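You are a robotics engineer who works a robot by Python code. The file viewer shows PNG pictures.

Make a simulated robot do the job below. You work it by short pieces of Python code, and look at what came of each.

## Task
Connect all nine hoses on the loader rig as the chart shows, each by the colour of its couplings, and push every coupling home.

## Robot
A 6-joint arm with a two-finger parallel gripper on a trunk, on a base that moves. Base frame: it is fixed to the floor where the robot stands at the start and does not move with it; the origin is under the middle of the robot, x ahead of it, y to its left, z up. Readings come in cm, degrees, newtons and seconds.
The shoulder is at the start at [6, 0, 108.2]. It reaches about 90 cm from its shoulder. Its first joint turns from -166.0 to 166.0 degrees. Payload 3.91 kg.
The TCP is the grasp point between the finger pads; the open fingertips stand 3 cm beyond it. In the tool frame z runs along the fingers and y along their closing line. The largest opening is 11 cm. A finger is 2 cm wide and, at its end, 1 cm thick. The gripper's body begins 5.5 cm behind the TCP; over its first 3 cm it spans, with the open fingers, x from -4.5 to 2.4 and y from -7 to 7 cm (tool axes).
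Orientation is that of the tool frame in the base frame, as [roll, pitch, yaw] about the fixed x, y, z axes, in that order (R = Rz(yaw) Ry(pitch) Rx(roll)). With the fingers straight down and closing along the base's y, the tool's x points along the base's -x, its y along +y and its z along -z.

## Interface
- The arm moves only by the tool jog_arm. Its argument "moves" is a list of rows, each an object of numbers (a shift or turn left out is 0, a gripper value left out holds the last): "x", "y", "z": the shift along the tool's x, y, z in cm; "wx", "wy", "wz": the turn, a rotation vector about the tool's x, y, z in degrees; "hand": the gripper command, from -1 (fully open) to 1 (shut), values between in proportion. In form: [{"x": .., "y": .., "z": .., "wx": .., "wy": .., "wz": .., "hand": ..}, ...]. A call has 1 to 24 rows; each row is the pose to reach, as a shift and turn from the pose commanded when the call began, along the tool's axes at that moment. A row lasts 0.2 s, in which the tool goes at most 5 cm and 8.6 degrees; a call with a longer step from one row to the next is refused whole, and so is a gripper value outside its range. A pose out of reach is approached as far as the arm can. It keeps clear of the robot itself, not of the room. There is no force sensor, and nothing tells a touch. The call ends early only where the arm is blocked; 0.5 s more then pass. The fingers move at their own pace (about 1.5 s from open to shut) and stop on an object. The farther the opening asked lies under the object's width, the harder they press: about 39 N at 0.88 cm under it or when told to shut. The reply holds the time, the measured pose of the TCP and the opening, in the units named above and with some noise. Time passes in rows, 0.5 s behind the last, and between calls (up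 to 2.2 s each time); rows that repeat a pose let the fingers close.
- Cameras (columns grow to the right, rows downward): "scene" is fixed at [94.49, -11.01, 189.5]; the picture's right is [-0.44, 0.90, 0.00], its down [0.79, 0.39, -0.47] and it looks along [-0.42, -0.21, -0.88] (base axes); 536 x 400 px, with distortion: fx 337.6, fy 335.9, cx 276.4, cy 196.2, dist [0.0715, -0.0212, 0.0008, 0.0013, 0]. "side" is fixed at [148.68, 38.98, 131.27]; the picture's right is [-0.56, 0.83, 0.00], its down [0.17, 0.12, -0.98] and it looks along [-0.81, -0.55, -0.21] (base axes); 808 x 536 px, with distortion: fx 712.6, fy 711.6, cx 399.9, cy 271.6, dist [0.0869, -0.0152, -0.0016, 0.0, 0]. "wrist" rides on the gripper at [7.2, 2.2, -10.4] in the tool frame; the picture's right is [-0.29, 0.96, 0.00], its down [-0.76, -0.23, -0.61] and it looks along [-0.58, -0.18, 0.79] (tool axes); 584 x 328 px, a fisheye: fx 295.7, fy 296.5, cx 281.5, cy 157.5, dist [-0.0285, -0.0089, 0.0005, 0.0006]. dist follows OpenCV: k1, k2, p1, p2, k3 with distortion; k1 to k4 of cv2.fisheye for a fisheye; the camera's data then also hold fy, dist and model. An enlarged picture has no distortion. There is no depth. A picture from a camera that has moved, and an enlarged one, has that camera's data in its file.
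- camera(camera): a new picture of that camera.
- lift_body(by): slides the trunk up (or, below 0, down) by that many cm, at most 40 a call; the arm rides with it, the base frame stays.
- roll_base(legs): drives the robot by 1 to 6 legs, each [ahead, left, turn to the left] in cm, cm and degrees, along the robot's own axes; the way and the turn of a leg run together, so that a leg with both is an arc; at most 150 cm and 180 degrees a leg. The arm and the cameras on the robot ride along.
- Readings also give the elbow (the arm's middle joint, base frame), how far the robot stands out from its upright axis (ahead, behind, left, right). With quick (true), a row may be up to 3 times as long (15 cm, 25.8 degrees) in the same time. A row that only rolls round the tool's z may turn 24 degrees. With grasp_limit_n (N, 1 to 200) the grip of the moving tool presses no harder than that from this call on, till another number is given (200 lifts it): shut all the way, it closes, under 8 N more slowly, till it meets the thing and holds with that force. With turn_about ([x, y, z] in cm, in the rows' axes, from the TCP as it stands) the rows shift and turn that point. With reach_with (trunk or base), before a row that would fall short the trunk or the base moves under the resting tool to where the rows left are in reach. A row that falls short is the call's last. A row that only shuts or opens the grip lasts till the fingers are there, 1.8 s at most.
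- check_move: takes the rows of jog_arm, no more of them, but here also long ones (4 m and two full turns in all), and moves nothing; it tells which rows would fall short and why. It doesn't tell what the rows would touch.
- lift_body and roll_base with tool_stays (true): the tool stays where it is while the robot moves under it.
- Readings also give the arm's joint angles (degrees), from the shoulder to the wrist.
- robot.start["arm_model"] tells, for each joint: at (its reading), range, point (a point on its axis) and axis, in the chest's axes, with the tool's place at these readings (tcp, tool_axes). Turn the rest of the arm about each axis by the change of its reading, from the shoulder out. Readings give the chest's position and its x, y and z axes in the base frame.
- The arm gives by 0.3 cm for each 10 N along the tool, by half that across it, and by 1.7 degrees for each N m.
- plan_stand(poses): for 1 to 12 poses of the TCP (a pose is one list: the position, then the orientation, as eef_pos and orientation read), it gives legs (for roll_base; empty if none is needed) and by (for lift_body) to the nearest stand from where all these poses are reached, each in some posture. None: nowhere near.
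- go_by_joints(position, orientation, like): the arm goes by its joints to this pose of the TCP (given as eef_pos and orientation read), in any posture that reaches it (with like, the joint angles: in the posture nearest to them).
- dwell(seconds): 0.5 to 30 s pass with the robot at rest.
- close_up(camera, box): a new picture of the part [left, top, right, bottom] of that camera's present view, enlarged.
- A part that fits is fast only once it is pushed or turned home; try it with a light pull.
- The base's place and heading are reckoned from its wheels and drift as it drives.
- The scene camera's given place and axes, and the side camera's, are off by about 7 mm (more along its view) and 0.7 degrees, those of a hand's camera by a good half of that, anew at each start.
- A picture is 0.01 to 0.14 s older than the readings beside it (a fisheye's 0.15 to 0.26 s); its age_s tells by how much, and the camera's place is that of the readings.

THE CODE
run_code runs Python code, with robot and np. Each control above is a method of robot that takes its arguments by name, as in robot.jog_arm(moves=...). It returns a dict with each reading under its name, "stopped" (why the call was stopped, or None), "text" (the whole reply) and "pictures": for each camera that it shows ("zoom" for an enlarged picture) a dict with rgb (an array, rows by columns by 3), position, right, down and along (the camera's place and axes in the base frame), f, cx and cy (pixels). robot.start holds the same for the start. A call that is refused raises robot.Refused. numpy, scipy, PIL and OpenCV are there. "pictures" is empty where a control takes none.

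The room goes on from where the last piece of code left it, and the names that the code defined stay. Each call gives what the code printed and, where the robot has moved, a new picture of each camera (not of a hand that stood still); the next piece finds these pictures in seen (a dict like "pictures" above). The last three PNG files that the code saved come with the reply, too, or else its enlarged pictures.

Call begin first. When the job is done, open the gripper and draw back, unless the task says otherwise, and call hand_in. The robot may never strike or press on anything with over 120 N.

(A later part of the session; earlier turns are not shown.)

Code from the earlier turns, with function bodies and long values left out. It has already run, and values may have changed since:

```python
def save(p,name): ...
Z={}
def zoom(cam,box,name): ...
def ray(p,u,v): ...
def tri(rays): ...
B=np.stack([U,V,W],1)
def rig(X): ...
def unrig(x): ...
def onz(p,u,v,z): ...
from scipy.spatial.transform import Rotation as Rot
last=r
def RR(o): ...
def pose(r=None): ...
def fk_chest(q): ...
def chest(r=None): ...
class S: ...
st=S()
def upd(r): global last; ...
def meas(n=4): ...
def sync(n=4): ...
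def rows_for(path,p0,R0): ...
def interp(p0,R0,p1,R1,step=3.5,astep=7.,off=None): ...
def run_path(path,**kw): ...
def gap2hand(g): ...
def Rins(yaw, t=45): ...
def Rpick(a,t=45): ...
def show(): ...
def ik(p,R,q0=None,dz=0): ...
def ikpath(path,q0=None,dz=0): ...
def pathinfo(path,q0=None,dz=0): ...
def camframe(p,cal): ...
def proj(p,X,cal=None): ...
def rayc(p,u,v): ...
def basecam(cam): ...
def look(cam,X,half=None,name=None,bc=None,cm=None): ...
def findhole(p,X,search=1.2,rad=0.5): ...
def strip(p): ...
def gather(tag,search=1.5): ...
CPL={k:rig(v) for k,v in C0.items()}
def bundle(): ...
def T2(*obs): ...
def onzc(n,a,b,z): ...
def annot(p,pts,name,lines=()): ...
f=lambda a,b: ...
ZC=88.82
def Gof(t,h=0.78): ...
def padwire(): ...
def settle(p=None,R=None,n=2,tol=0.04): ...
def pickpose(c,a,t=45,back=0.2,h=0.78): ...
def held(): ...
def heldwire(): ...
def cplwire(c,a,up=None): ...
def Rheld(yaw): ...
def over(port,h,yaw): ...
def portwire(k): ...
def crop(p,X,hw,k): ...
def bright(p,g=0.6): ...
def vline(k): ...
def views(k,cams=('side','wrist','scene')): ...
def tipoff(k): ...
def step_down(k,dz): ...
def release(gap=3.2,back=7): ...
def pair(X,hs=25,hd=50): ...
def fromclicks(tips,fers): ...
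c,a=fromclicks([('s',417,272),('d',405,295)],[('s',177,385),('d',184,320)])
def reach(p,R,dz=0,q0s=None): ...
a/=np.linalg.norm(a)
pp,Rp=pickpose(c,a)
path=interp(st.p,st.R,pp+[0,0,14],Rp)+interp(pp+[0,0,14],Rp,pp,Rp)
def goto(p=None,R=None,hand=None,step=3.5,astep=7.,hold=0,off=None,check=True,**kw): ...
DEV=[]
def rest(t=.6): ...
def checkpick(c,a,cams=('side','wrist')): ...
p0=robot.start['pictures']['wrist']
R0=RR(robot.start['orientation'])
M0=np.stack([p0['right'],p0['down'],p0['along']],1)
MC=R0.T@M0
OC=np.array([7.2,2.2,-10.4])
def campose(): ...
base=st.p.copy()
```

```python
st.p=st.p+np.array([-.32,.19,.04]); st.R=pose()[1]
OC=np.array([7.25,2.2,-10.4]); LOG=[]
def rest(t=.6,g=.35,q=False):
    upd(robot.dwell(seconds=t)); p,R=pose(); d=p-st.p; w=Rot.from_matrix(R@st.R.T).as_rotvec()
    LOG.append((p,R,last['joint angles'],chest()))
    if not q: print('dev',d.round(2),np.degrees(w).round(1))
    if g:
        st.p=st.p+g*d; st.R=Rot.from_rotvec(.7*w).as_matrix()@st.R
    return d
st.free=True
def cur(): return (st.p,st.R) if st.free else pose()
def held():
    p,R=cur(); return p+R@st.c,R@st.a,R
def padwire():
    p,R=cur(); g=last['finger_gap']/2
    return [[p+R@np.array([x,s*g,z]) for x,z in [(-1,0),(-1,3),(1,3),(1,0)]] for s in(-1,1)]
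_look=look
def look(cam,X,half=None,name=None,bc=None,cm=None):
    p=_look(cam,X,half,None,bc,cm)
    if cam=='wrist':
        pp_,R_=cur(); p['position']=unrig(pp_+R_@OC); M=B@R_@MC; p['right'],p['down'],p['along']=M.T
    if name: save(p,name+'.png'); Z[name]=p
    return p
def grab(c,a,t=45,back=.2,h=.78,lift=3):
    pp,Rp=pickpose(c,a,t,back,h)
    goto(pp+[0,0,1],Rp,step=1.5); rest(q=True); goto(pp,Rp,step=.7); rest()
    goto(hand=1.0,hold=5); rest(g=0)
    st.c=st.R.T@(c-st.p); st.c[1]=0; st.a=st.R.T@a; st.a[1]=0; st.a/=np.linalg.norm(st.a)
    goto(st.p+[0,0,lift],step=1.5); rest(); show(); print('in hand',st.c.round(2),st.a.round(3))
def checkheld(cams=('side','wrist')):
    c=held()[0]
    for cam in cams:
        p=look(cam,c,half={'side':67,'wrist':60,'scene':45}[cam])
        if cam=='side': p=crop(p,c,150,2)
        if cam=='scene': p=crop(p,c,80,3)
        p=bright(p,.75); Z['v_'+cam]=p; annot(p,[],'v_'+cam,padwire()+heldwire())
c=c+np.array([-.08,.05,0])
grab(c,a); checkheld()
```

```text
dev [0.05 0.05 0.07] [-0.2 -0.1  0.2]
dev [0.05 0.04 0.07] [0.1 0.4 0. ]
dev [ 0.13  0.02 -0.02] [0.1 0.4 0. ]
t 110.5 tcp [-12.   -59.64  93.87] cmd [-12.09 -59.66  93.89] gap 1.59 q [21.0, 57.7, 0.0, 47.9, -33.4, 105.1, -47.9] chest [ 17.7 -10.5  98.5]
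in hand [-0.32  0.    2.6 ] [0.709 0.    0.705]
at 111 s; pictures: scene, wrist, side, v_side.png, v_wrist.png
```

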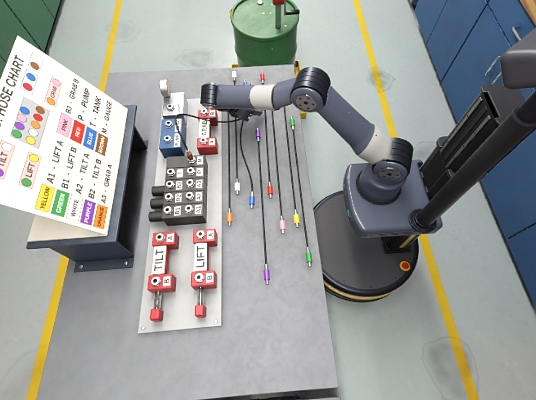

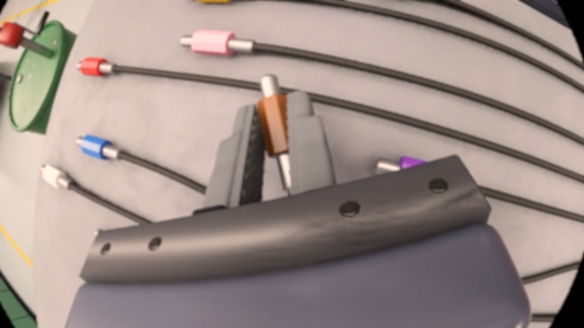

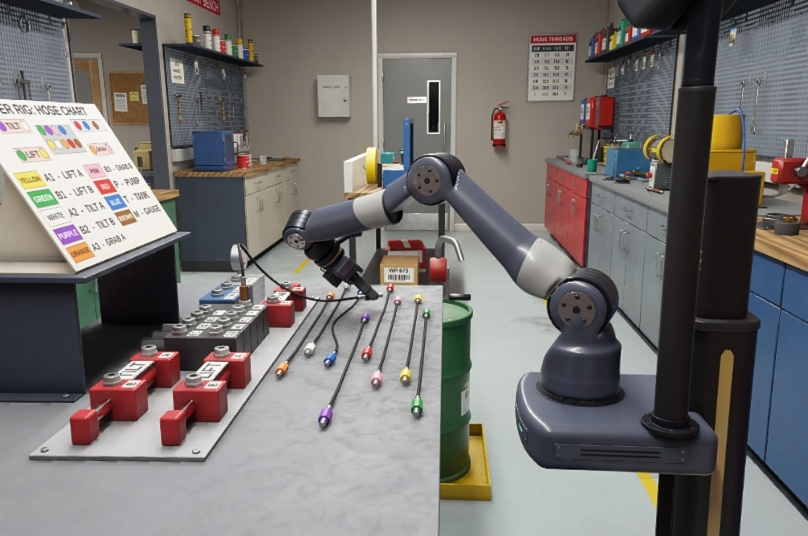

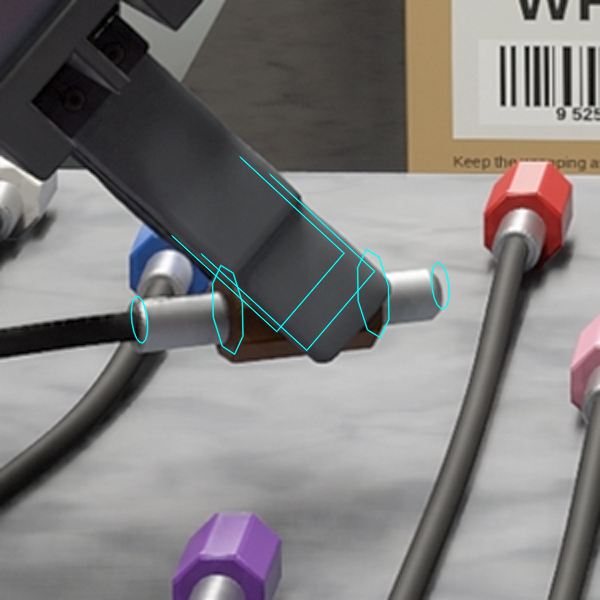

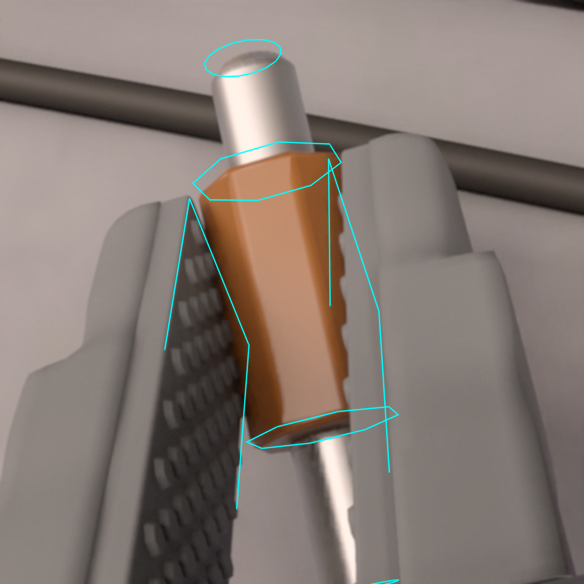

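```python
st.c=st.c-0.1*st.a+0.08*np.array([-.707,0,.707])
def slerpR(R0,R1,t): return R0@Rot.from_rotvec(t*Rot.from_matrix(R0.T@R1).as_rotvec()).as_matrix()
def via(cpos,R): return np.array(cpos,float)-R@st.c,R
def runvia(pts,step=2.5,astep=6,dry=False,off=None):
    path=[];p,R=st.p,st.R
    for p1,R1 in pts:
        path+=[(a_,b_,st.hand) for a_,b_ in interp(p,R,p1,R1,step,astep,off)]; p,R=p1,R1
    i=pathinfo(path); print(i)
    if dry: return path
    if not i['ok'] or i['maxdq']>25: raise RuntimeError('path refused by my check')
    return run_path(path)
pi,Ri=over('GAUGE',4,-10)
runvia([via([-12.5,-60,96],slerpR(st.R,Ri,.15)),via([-13,-70,103],slerpR(st.R,Ri,.6)),(pi,Ri)],off=st.c); rest()
goto(*over('GAUGE',2,-10),step=1.5); rest(); goto(*over('GAUGE',.6,-10),step=1); rest(); show(); print(tipoff('GAUGE').round(2))
views('GAUGE')
```

```text
{'ok': np.True_, 'minJ6': np.float64(51.6), 'maxdq': np.float64(3.9), 'err': np.float64(0.0), 'qend': array([ 25.,  59.,   0.,  26.,  15.,  52., -21.]), 'qmin': array([ 22.,  43.,   0.,  26., -31.,  52., -47.]), 'qmax': array([ 28.,  59.,   0.,  47.,  15., 104., -21.])}
dev [-0.17 -0.1  -0.02] [ 0.2  0.1 -0.2]
dev [-0.12 -0.2  -0.09] [ 0.2  0.1 -0.2]
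dev [-0.26  0.08 -0.02] [ 0.1 -0.3  0.1]
t 118.6 tcp [-13.79 -87.5  101.39] cmd [-13.62 -87.55 101.4 ] gap 1.59 q [25.5, 59.9, 0.0, 30.6, 16.9, 47.1, -23.7] chest [ 17.6 -10.5  98.5]
[-0.07  0.03  0.59]
at 119 s; pictures: scene, wrist, side, v_side.png, v_wrist.png, v_scene.png
```

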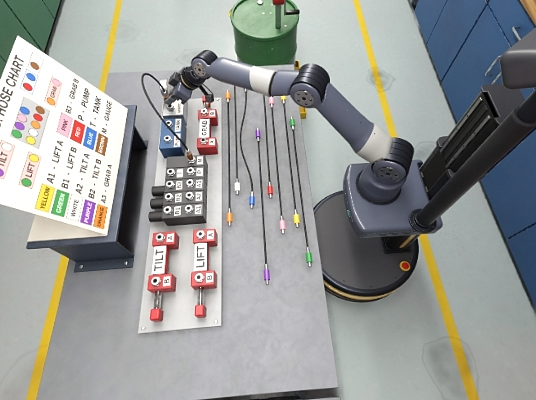

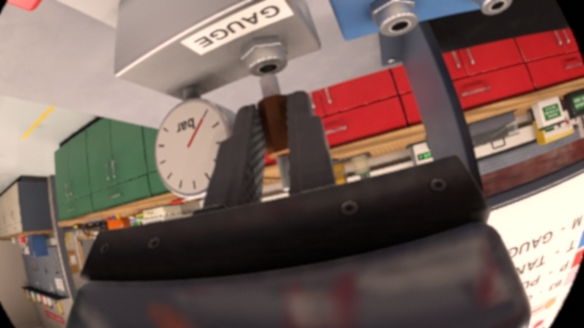

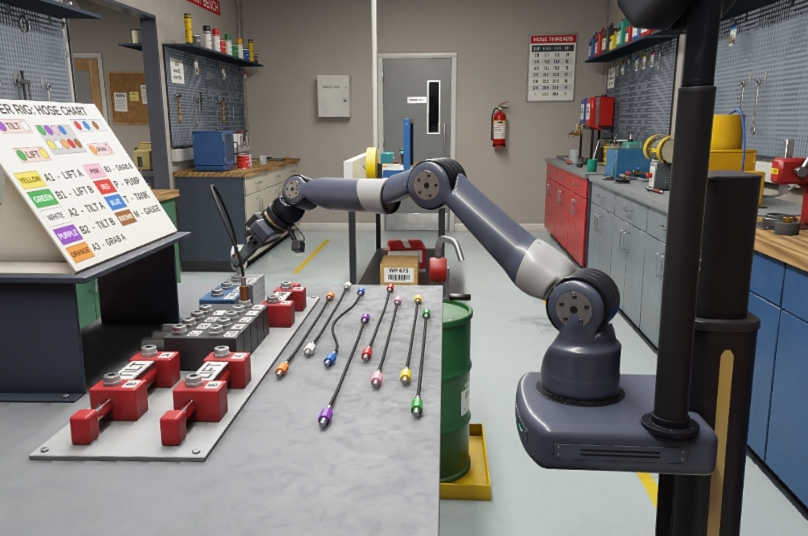

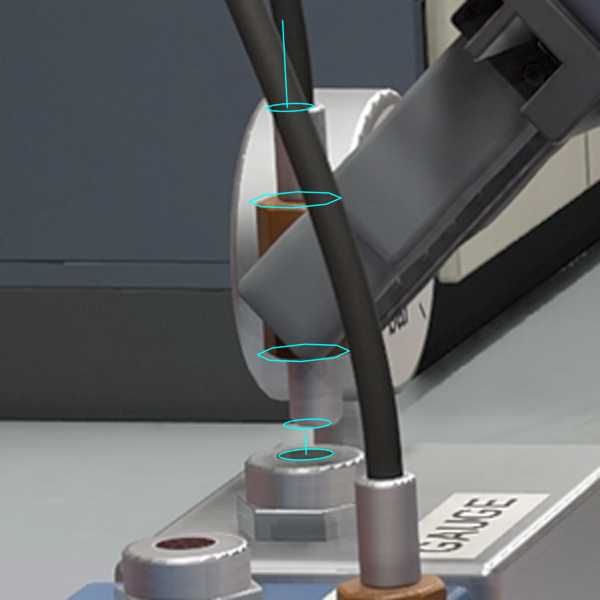

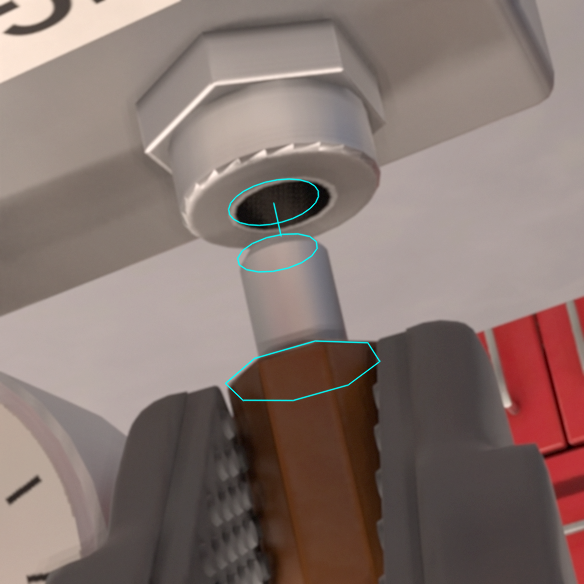

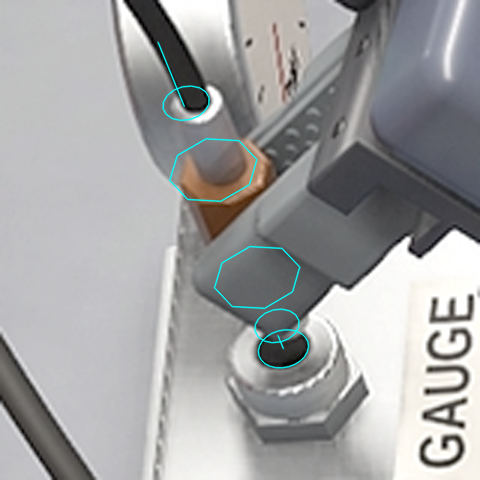

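```python
def fix(view,dtip,dtop=None,dz=0):
    # dtip,dtop: seen minus drawn (px, to the right) at the nipple's tip and the ferrule's end; dz: seen minus drawn (px, down)
    p=Z[view]; c,a,R=held(); e=np.cross(R[:,1],a); dtop=dtip if dtop is None else dtop
    tip=c+2.9*a; top=c-3.3*a
    s=(proj(p,tip+e)-proj(p,tip))[0]; sz=(proj(p,tip+a)-proj(p,tip))[1]
    tip=tip+e*dtip/s+a*dz/sz; top=top+e*dtop/s+a*dz/sz; a2=(tip-top)/np.linalg.norm(tip-top); c2=tip-2.9*a2
    p_,R=cur(); st.c=R.T@(c2-p_); st.a=R.T@a2; print('in hand',st.c.round(2),st.a.round(3),'px/cm',round(s,1))
def push(k,maxlag=1.15):
    z0=tipoff(k)[2]; st.free=False; hist=[]
    def stepd(dz):
        goto(st.p+[0,0,-dz],step=.5); upd(robot.dwell(seconds=.5)); p,R=pose(); t=tipoff(k); lag=p-st.p; hist.append((t,lag))
        print('tip',t.round(2),'lag',lag.round(2),'rot',Rot.from_matrix(R@st.R.T).as_rotvec(degrees=True).round(1),'gap',last['finger_gap'])
        return t[2],lag[2]
    z,l=stepd(z0+.3)
    while True:
        if l>maxlag: print('lag limit'); break
        if z>-.25 and l>.45: print('not entering'); return False
        z1,l=stepd(.4 if z>-.9 else .25)
        if abs(z1-z)<.04 and z1<-1.15 and l>.75: print('seated'); return True
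        z=z1
    return False
def pull(k,amount=.3):
    z=tipoff(k)[2]; l=pose()[0][2]-st.p[2]
    goto(st.p+[0,0,l+amount],step=.5); upd(robot.dwell(seconds=.7)); z1=tipoff(k)[2]
    print('pull: tip',round(z,2),'->',round(z1,2),'lag',(pose()[0]-st.p).round(2))
    goto(st.p+[0,0,-amount]); return abs(z1-z)<.08
fix('v_side',8.5,10.5)
goto(*over('GAUGE',.5,-10),step=1); rest(g=0)
if push('GAUGE'): print('holds',pull('GAUGE'))
views('GAUGE',('side','wrist'))
```

```text
in hand [-0.31  0.    2.45] [0.704 0.    0.71 ] px/cm 48.2
dev [-0.04 -0.1  -0.05] [-0.1  0.2  0.1]
tip [ 0.04 -0.07 -0.28] lag [ 0.05 -0.04 -0.  ] rot [-0.4  0.3  0.2] gap 1.59
tip [ 0.07 -0.08 -0.58] lag [ 0.08 -0.05  0.1 ] rot [-0.4  0.3  0.2] gap 1.59
tip [-0.04 -0.06 -0.74] lag [-0.02 -0.02  0.34] rot [-0.5  0.3  0.2] gap 1.59
tip [-0.09 -0.04 -1.  ] lag [-0.07  0.02  0.47] rot [-0.7  0.4  0.1] gap 1.59
tip [ 0.05 -0.18 -1.02] lag [ 0.07 -0.11  0.7 ] rot [-0.9  0.3  0.1] gap 1.59
tip [-0.02 -0.18 -1.09] lag [-0.   -0.09  0.87] rot [-1.1  0.3  0.1] gap 1.59
tip [-0.06 -0.17 -1.47] lag [-0.03 -0.1   0.74] rot [-1.   0.4  0.1] gap 1.59
tip [-0.05 -0.18 -1.47] lag [-0.03 -0.08  0.98] rot [-1.3  0.4  0.1] gap 1.59
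seated
pull: tip -1.47 -> -1.48 lag [-0.04 -0.15 -0.26]
holds True
at 130 s; pictures: scene, wrist, side, v_side.png, v_wrist.png
```

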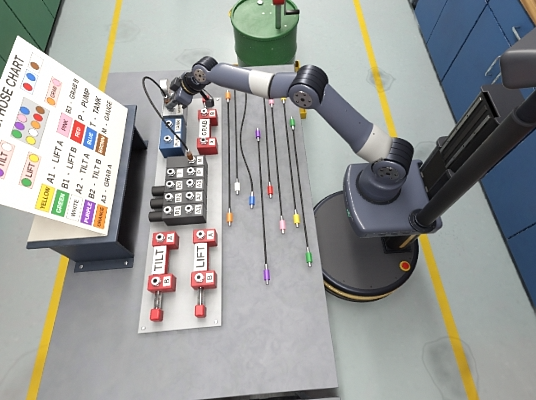

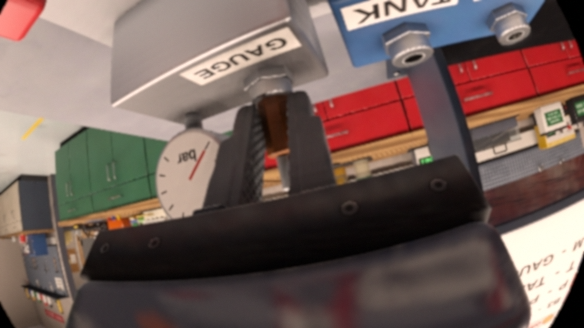

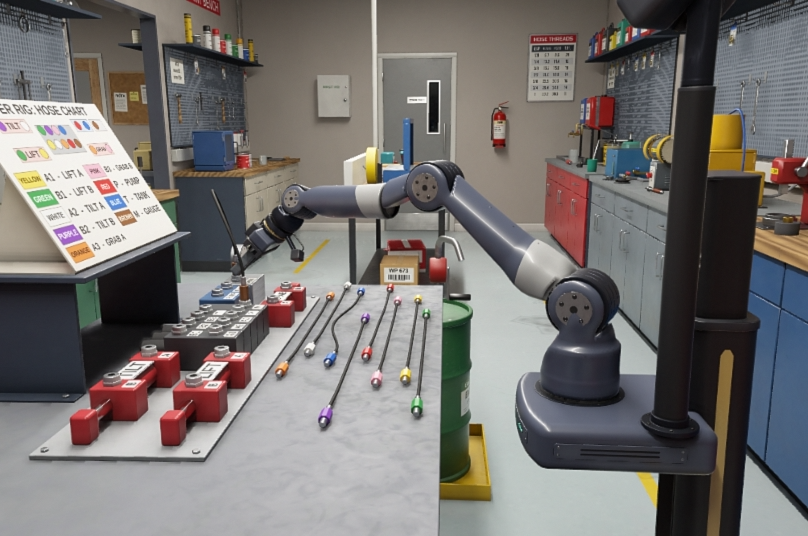

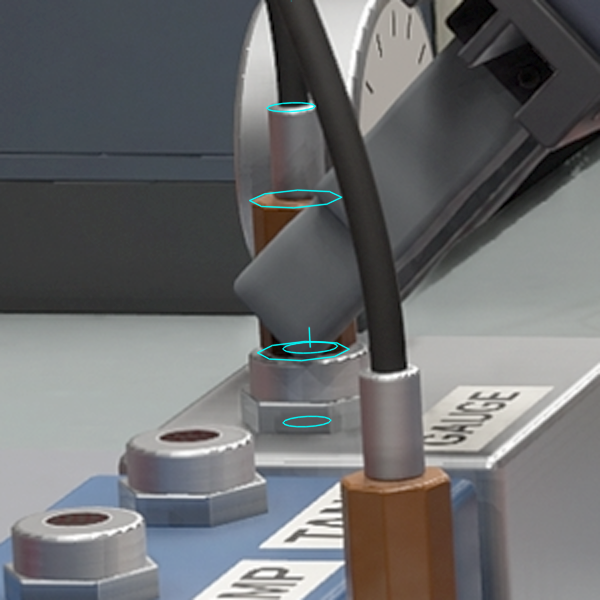

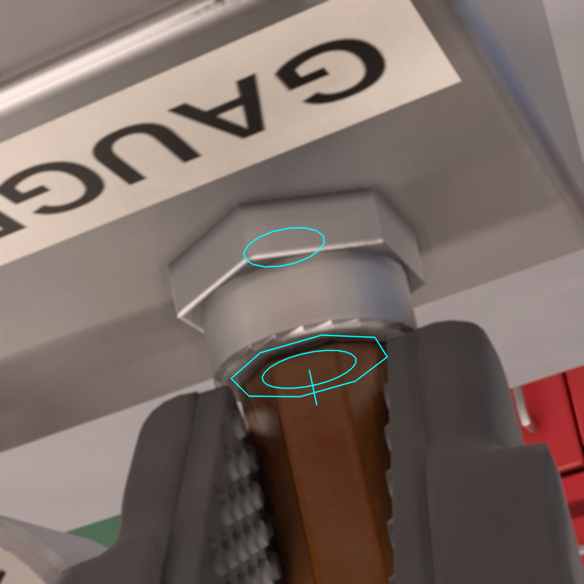

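```python
st.free=True
release(); goto(st.p+[0,8,3]); rest()
goto([10,-60,110],Rins(-10,30)); rest(); show()
pair(CPL['blue2'])
```

```text
dev [-0.04  0.26 -0.02] [-0.3  0.2  0.2]
dev [-0.08 -0.02 -0.09] [-0.  -0.2  0.1]
t 138.2 tcp [  9.92 -60.02 109.91] cmd [  9.97 -60.01 109.97] gap 3.18 q [8.5, 6.3, 0.0, 90.9, 0.2, 52.7, -0.1] chest [ 17.6 -10.6  98.4]
at 138 s; pictures: scene, wrist, side, s.png, d.png
```

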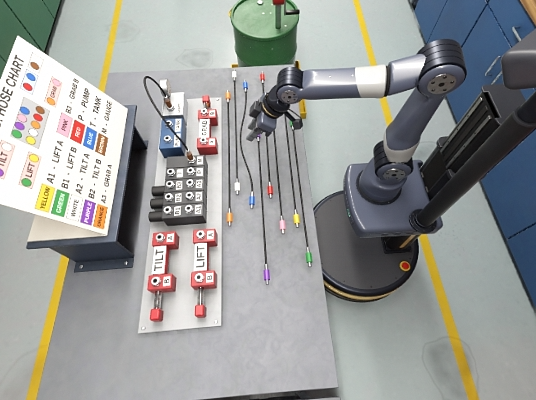

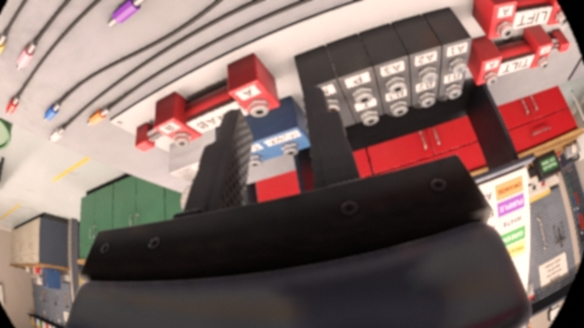

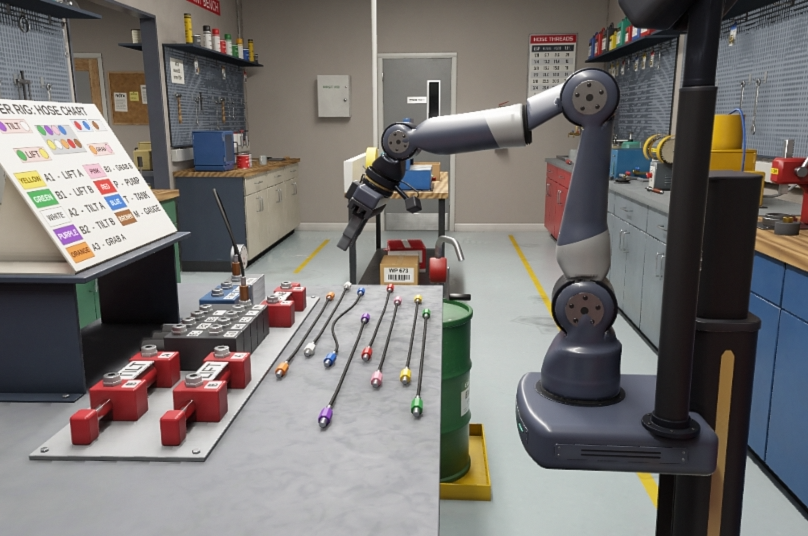

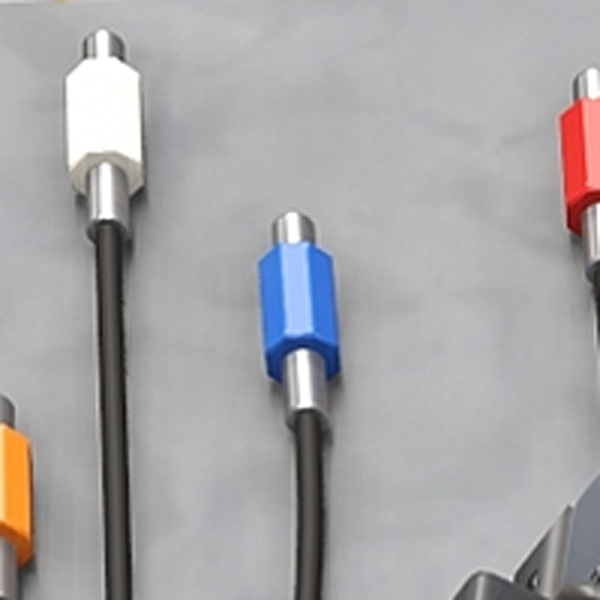

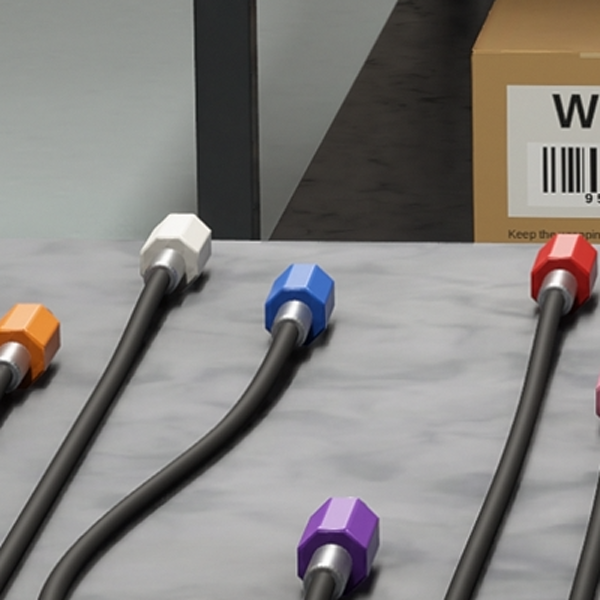

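```python
def flat(n,tip,fer):
    t=onzc(n,*tip,ZC); f=onzc(n,*fer,ZC); a=t-f; L=np.linalg.norm(a); a/=L; c=((t-2.85*a)+(f+3.3*a))/2
    print('c',c.round(2),'a',a.round(3),'L',round(L,2)); return c,a
c,a=flat('s',(291,222),(308,418))
pp,Rp=pickpose(c,a)
def hover(c,a,t=45,hi=10,gap=4.0,pre=()):
    pp,Rp=pickpose(c,a,t); st.hand=gap2hand(gap)
    runvia(list(pre)+[(pp+[0,0,hi],Rp)],step=3.5,astep=7); rest(g=.6)
    goto(pp+[0,0,4.5],Rp,step=2); rest(q=True); goto(pp+[0,0,2.5],Rp,step=2); rest(); show(); checkpick(c,a)
hover(c,a)
```

```text
c [-28.94 -62.23  88.82] a [-1.    -0.007  0.   ] L 6.14
{'ok': np.True_, 'minJ6': np.float64(55.8), 'maxdq': np.float64(8.1), 'err': np.float64(0.0), 'qend': array([  32.,   44.,    0.,   61.,  -45.,   56., -104.]), 'qmin': array([  11.,    9.,    0.,   61.,  -45.,   56., -104.]), 'qmax': array([32., 44.,  0., 89.,  0., 70., -9.])}
dev [-0.05 -0.11  0.02] [ 0.   0.  -0.2]
dev [ 0.09 -0.07  0.08] [0.1 0.  0. ]
t 146.2 tcp [-27.23 -62.28  93.45] cmd [-27.29 -62.24  93.4 ] gap 3.97 q [32.2, 48.7, 0.0, 65.9, -50.8, 49.1, -95.1] chest [ 17.7 -10.7  98.5]
at 146 s; pictures: scene, wrist, side, v_side.png, v_wrist.png
```

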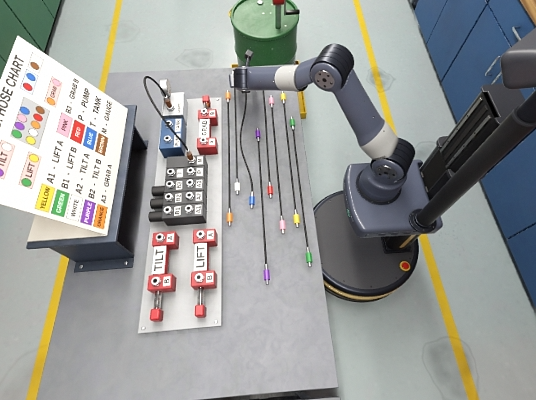

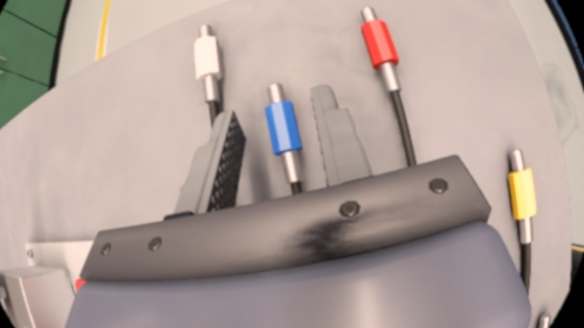

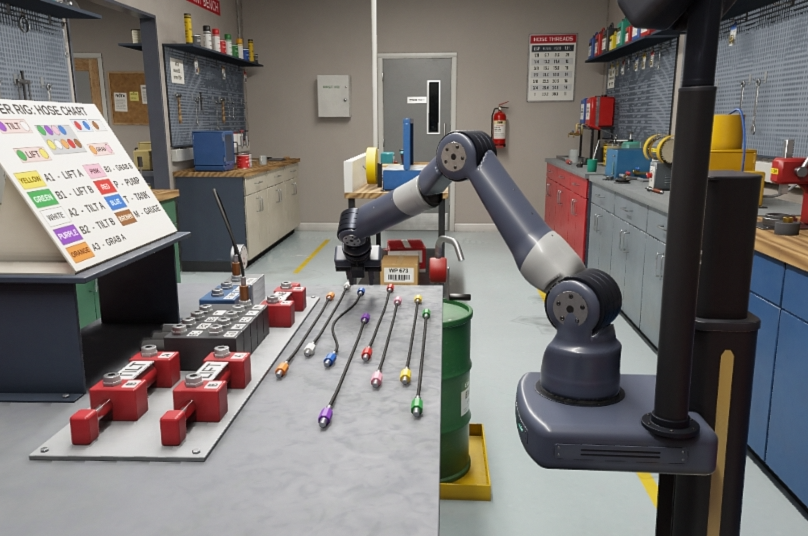

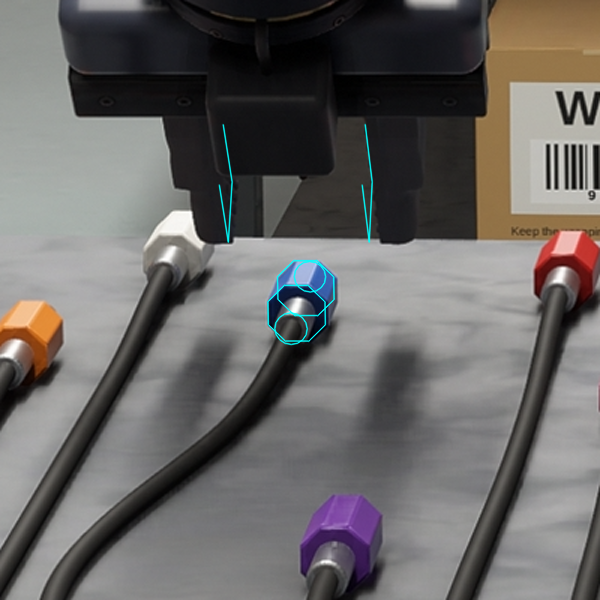

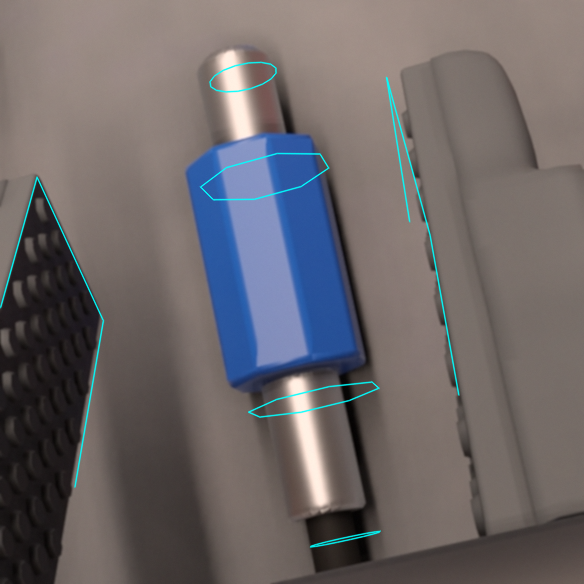

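```python
def wfit(bf,br,n='v_wrist'):
    # centres of the body's front and rear faces in the hand picture
    f=onzc(n,*bf,ZC); r=onzc(n,*br,ZC); a=f-r; L=np.linalg.norm(a); c=(f+r)/2
    print('c',c.round(2),'a',(a/L).round(3),'L',round(L,2)); return c,a/L
c2,a2=wfit((250,155),(298,373))
c=np.array([c2[0],c2[1]-.03,ZC]); grab(c,a)
def carry(k,yaw,mids=(),h=4):
    pi,Ri=over(k,h,yaw); R0=st.R.copy()
    runvia([via(x,slerpR(R0,Ri,t)) for x,t in mids]+[(pi,Ri)],off=st.c); rest(g=.5)
    goto(*over(k,2,yaw),step=1.5); rest(); goto(*over(k,.6,yaw),step=1); rest(); show(); print(tipoff(k).round(2)); st.k,st.yaw=k,yaw
pi,Ri=over('TANK',4,-5)
runvia([via([-26,-63,98],slerpR(st.R,Ri,.2)),via([-10,-74,104],slerpR(st.R,Ri,.8)),(pi,Ri)],off=st.c,dry=True)
checkheld(('wrist',))
```

```text
c [-29.3  -62.36  88.82] a [-1.    -0.008  0.   ] L 2.96
dev [ 0.05  0.13 -0.14] [0.1 0.  0. ]
dev [-0.01  0.11 -0.07] [ 0.1  0.  -0.1]
dev [0.12 0.15 0.06] [ 0.1  0.  -0.1]
t 152.7 tcp [-27.55 -62.18  93.88] cmd [-27.63 -62.28  93.84] gap 1.6 q [32.5, 48.7, 0.0, 64.9, -50.1, 49.6, -96.4] chest [ 17.7 -10.7  98.5]
in hand [-0.26  0.    2.57] [0.707 0.    0.707]
{'ok': np.True_, 'minJ6': np.float64(47.1), 'maxdq': np.float64(4.7), 'err': np.float64(0.0), 'qend': array([ 20.,  53.,   0.,  37.,  16.,  47., -23.]), 'qmin': array([ 20.,  35.,   0.,  37., -45.,  47., -97.]), 'qmax': array([ 33.,  53.,   0.,  64.,  16.,  66., -23.])}
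at 153 s; pictures: scene, wrist, side, v_wrist.png
```

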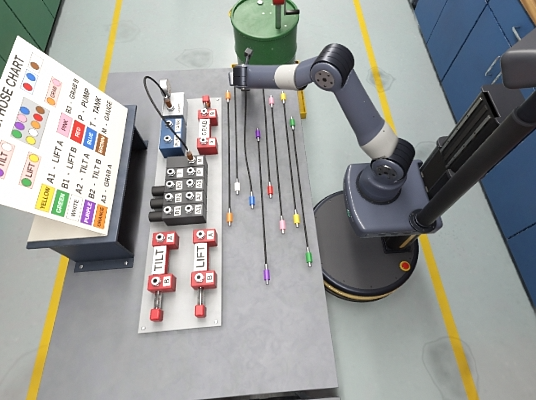

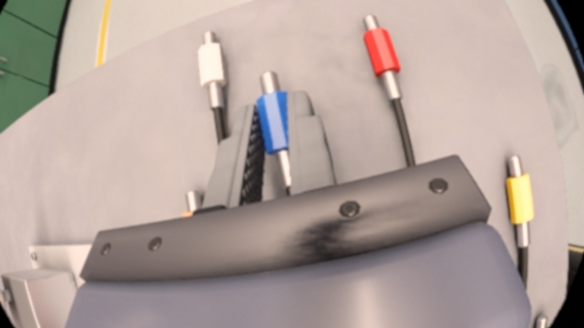

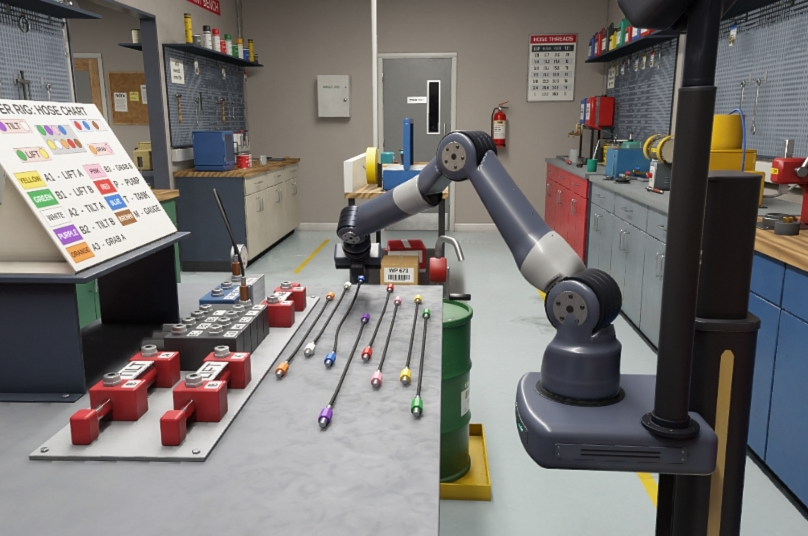

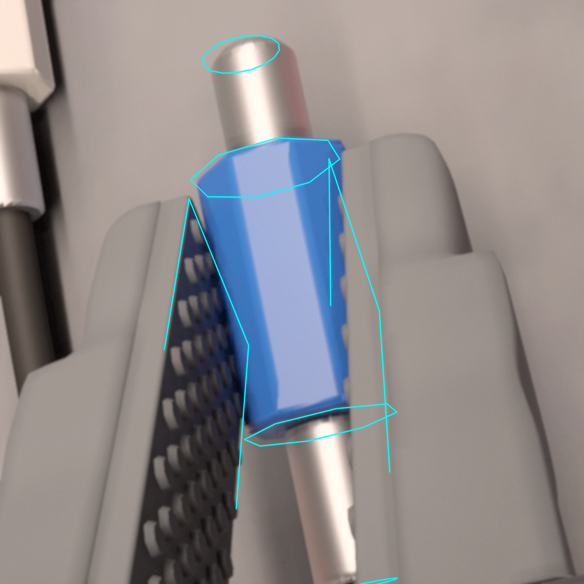

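```python
OC=np.array([7.25,2.11,-10.4])
carry('TANK',0,[([-26,-63,98],.2),([-10,-74,104],.8)]); views('TANK')
```

```text
{'ok': np.True_, 'minJ6': np.float64(49.8), 'maxdq': np.float64(4.9), 'err': np.float64(0.0), 'qend': array([ 21.,  54.,   0.,  35.,  21.,  50., -30.]), 'qmin': array([ 21.,  36.,   0.,  35., -45.,  50., -98.]), 'qmax': array([ 34.,  54.,   0.,  64.,  21.,  68., -30.])}
dev [-0.13  0.16  0.21] [-0.4 -0.2 -0. ]
dev [-0.01  0.07  0.04] [ 0.1 -0.1  0. ]
dev [ 0.1  -0.02  0.09] [ 0.2  0.4 -0.2]
t 162.2 tcp [ -6.11 -87.92 101.62] cmd [ -6.17 -87.91 101.56] gap 1.58 q [21.1, 55.3, 0.0, 38.7, 22.1, 45.5, -32.5] chest [ 17.7 -10.7  98.5]
[0.01 0.   0.63]
at 163 s; pictures: scene, wrist, side, v_side.png, v_wrist.png, v_scene.png
```

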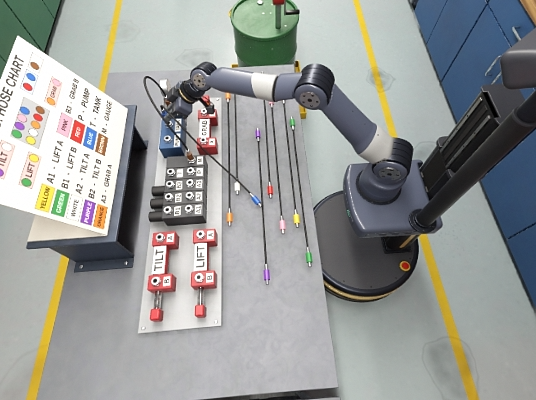

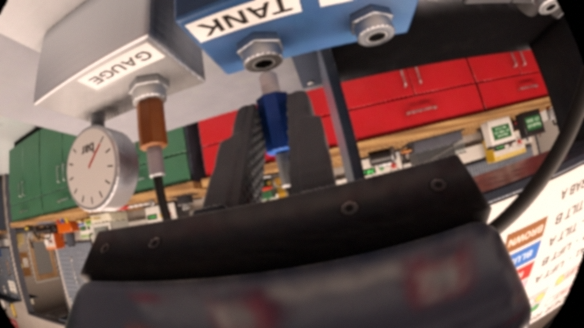

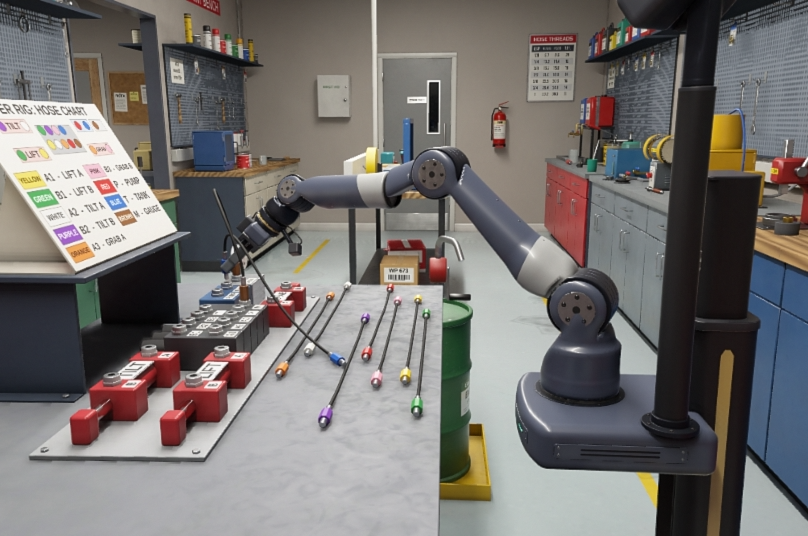

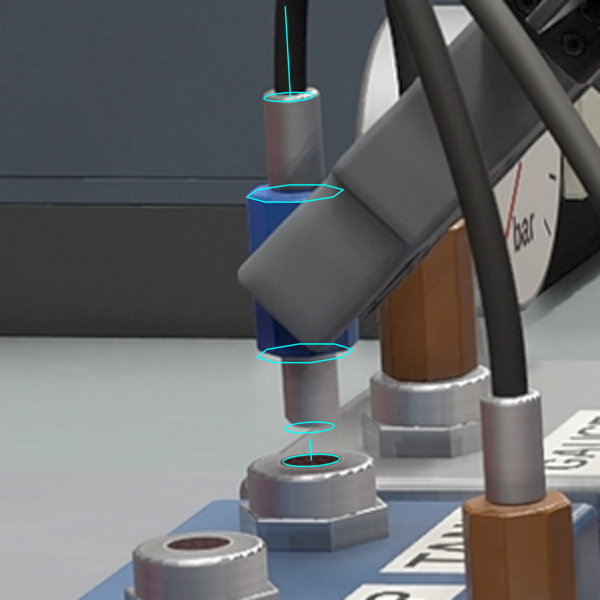

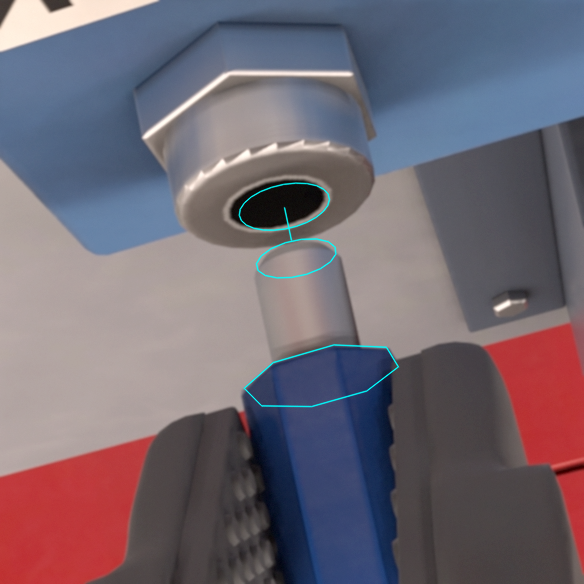

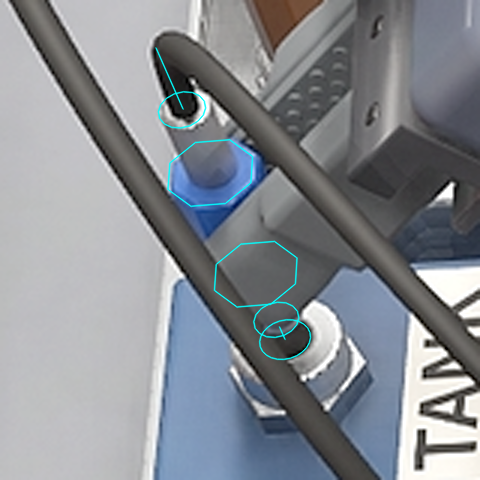

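```python
def seat(dtip=0,dtop=None,dy=0,view='v_side',rel=True,gap=3.2):
    k=st.k
    if dtip or dtop: fix(view,dtip,dtop)
    st.c[1]+=dy
    goto(*over(k,.5,st.yaw),step=1); rest(g=0)
    ok=push(k)
    if ok: ok=pull(k); print('holds',ok)
    views(k,('side','wrist'))
    if ok and rel:
        st.free=True; release(gap); rest()
    return ok
if seat(1.5,3,dy=.08):
    goto(st.p+[-2,8,3]); goto([0,-60,110],Rins(-10,30)); rest(); show()
    pair([23,-61,ZC])
```

```text
in hand [-0.23  0.    2.54] [0.704 0.    0.71 ] px/cm 53.6
dev [ 0.05 -0.05  0.1 ] [-0.1 -0.2 -0. ]
tip [-0.03 -0.08 -0.37] lag [-0.04 -0.08 -0.07] rot [-0.1 -0.2 -0. ] gap 1.58
tip [ 0.09 -0.04 -0.51] lag [ 0.08 -0.01  0.18] rot [-0.5 -0.2 -0.1] gap 1.58
tip [ 0.06 -0.   -0.81] lag [0.04 0.03 0.28] rot [-0.4 -0.2  0.1] gap 1.58
tip [ 0.13 -0.04 -0.92] lag [0.12 0.02 0.56] rot [-0.8 -0.2 -0. ] gap 1.58
tip [ 0.02 -0.1  -0.97] lag [ 0.01 -0.03  0.75] rot [-1.  -0.1 -0.1] gap 1.58
tip [ 0.02 -0.04 -1.03] lag [0.01 0.06 0.93] rot [-1.2 -0.1 -0. ] gap 1.58
tip [ 0.1  -0.08 -1.43] lag [ 0.1  -0.01  0.79] rot [-0.9  0.  -0. ] gap 1.58
tip [ 0.1  -0.08 -1.44] lag [ 0.11 -0.    1.03] rot [-1.   0.  -0.1] gap 1.58
seated
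pull: tip -1.44 -> -1.49 lag [ 0.15 -0.16 -0.31]
holds True
dev [ 0.21  0.05 -0.04] [-0.3 -0.2 -0. ]
dev [-0.19  0.13  0.08] [0.1 0.1 0.2]
t 181.5 tcp [ -0.19 -59.87 110.08] cmd [-7.0000e-02 -5.9960e+01  1.1003e+02] gap 3.14 q [24.3, 10.9, 0.0, 85.9, 9.7, 54.6, -19.7] chest [ 17.8 -10.5  98.4]
at 182 s; pictures: scene, wrist, side, v_wrist.png, s.png, d.png
```

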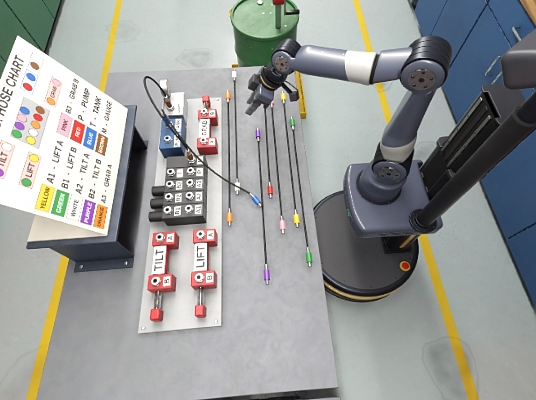

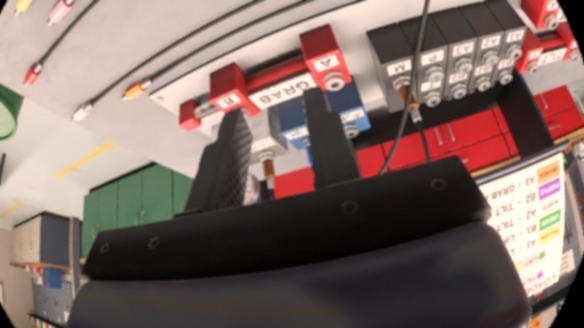

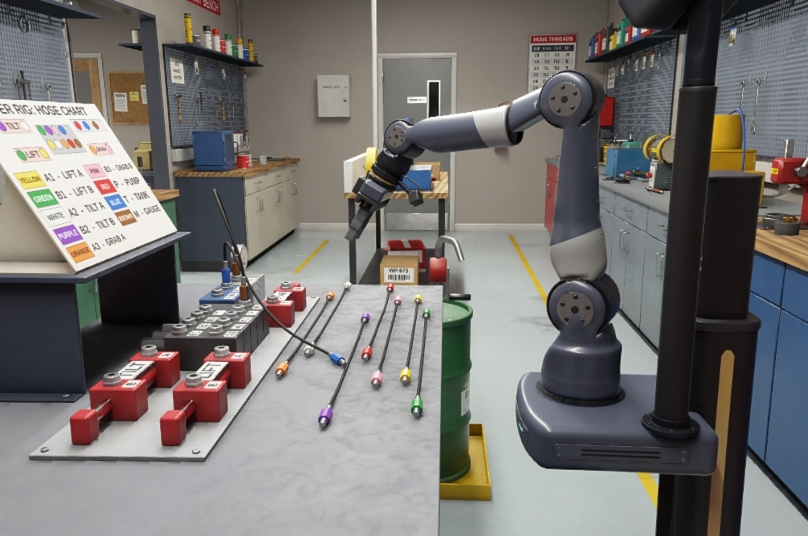

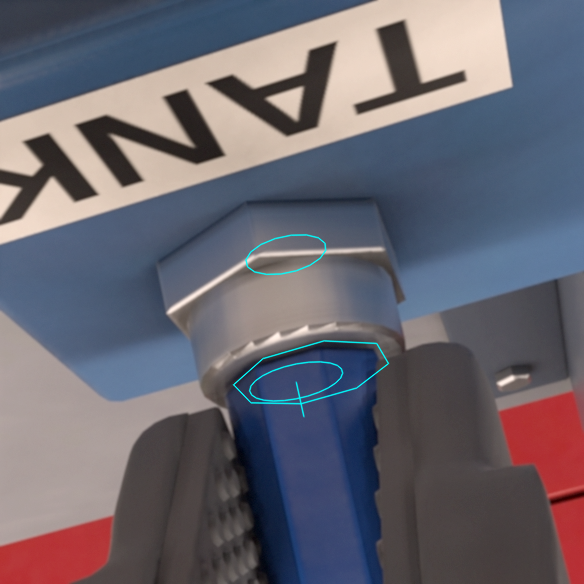

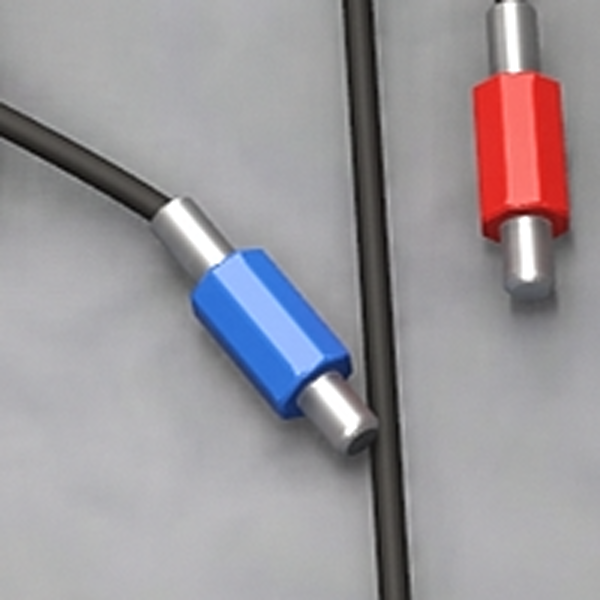

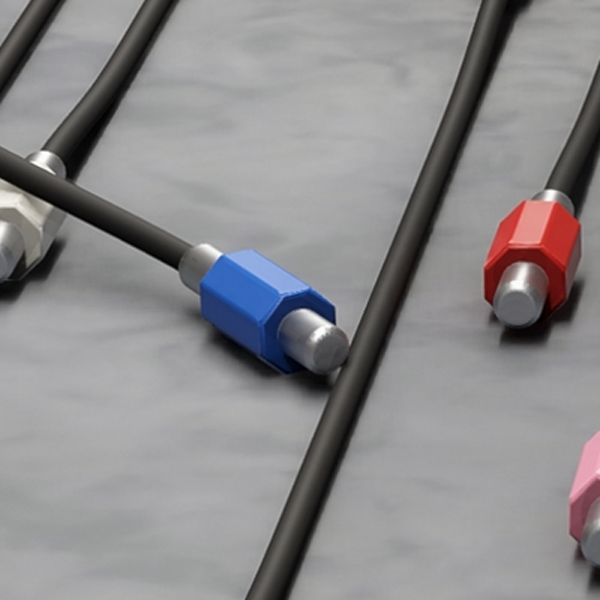

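```python
np.set_printoptions(suppress=True,linewidth=150)
c,a=fromclicks([('s',361,441),('d',330,350)],[('s',170,212),('d',196,262)])
print('purple',onzc('s',372,250,88.35),onzc('s',385,450,88.35))
c,a=flat('s',(361,441),(170,212))
hover(c,a,gap=2.8)
```

```text
c [ 23.62 -61.61  88.84] a [ 0.843  0.538 -0.008] L 6.19 err 0.03 0.02 az 32.6
purple [ 21.76895903 -59.57421703  88.35      ] [ 26.05991347 -59.66469152  88.35      ]
c [ 23.61 -61.62  88.82] a [0.848 0.53  0.   ] L 6.2
{'ok': np.True_, 'minJ6': np.float64(60.1), 'maxdq': np.float64(6.8), 'err': np.float64(0.0), 'qend': array([  7.,  43.,   0.,  62.,  34., 105.,  50.]), 'qmin': array([  7.,  13.,   0.,  62.,   5.,  60., -11.]), 'qmax': array([ 21.,  43.,   0.,  83.,  34., 105.,  50.])}
dev [-0.05  0.06  0.16] [-0.1 -0.   0.2]
dev [0.07 0.21 0.02] [ 0.1 -0.1 -0.4]
t 188.7 tcp [ 22.31 -62.27  93.39] cmd [ 22.27 -62.41  93.38] gap 2.78 q [6.8, 47.7, 0.0, 68.0, 33.1, 95.9, 44.0] chest [ 17.9 -10.6  98.4]
at 189 s; pictures: scene, wrist, side, v_side.png, v_wrist.png
```

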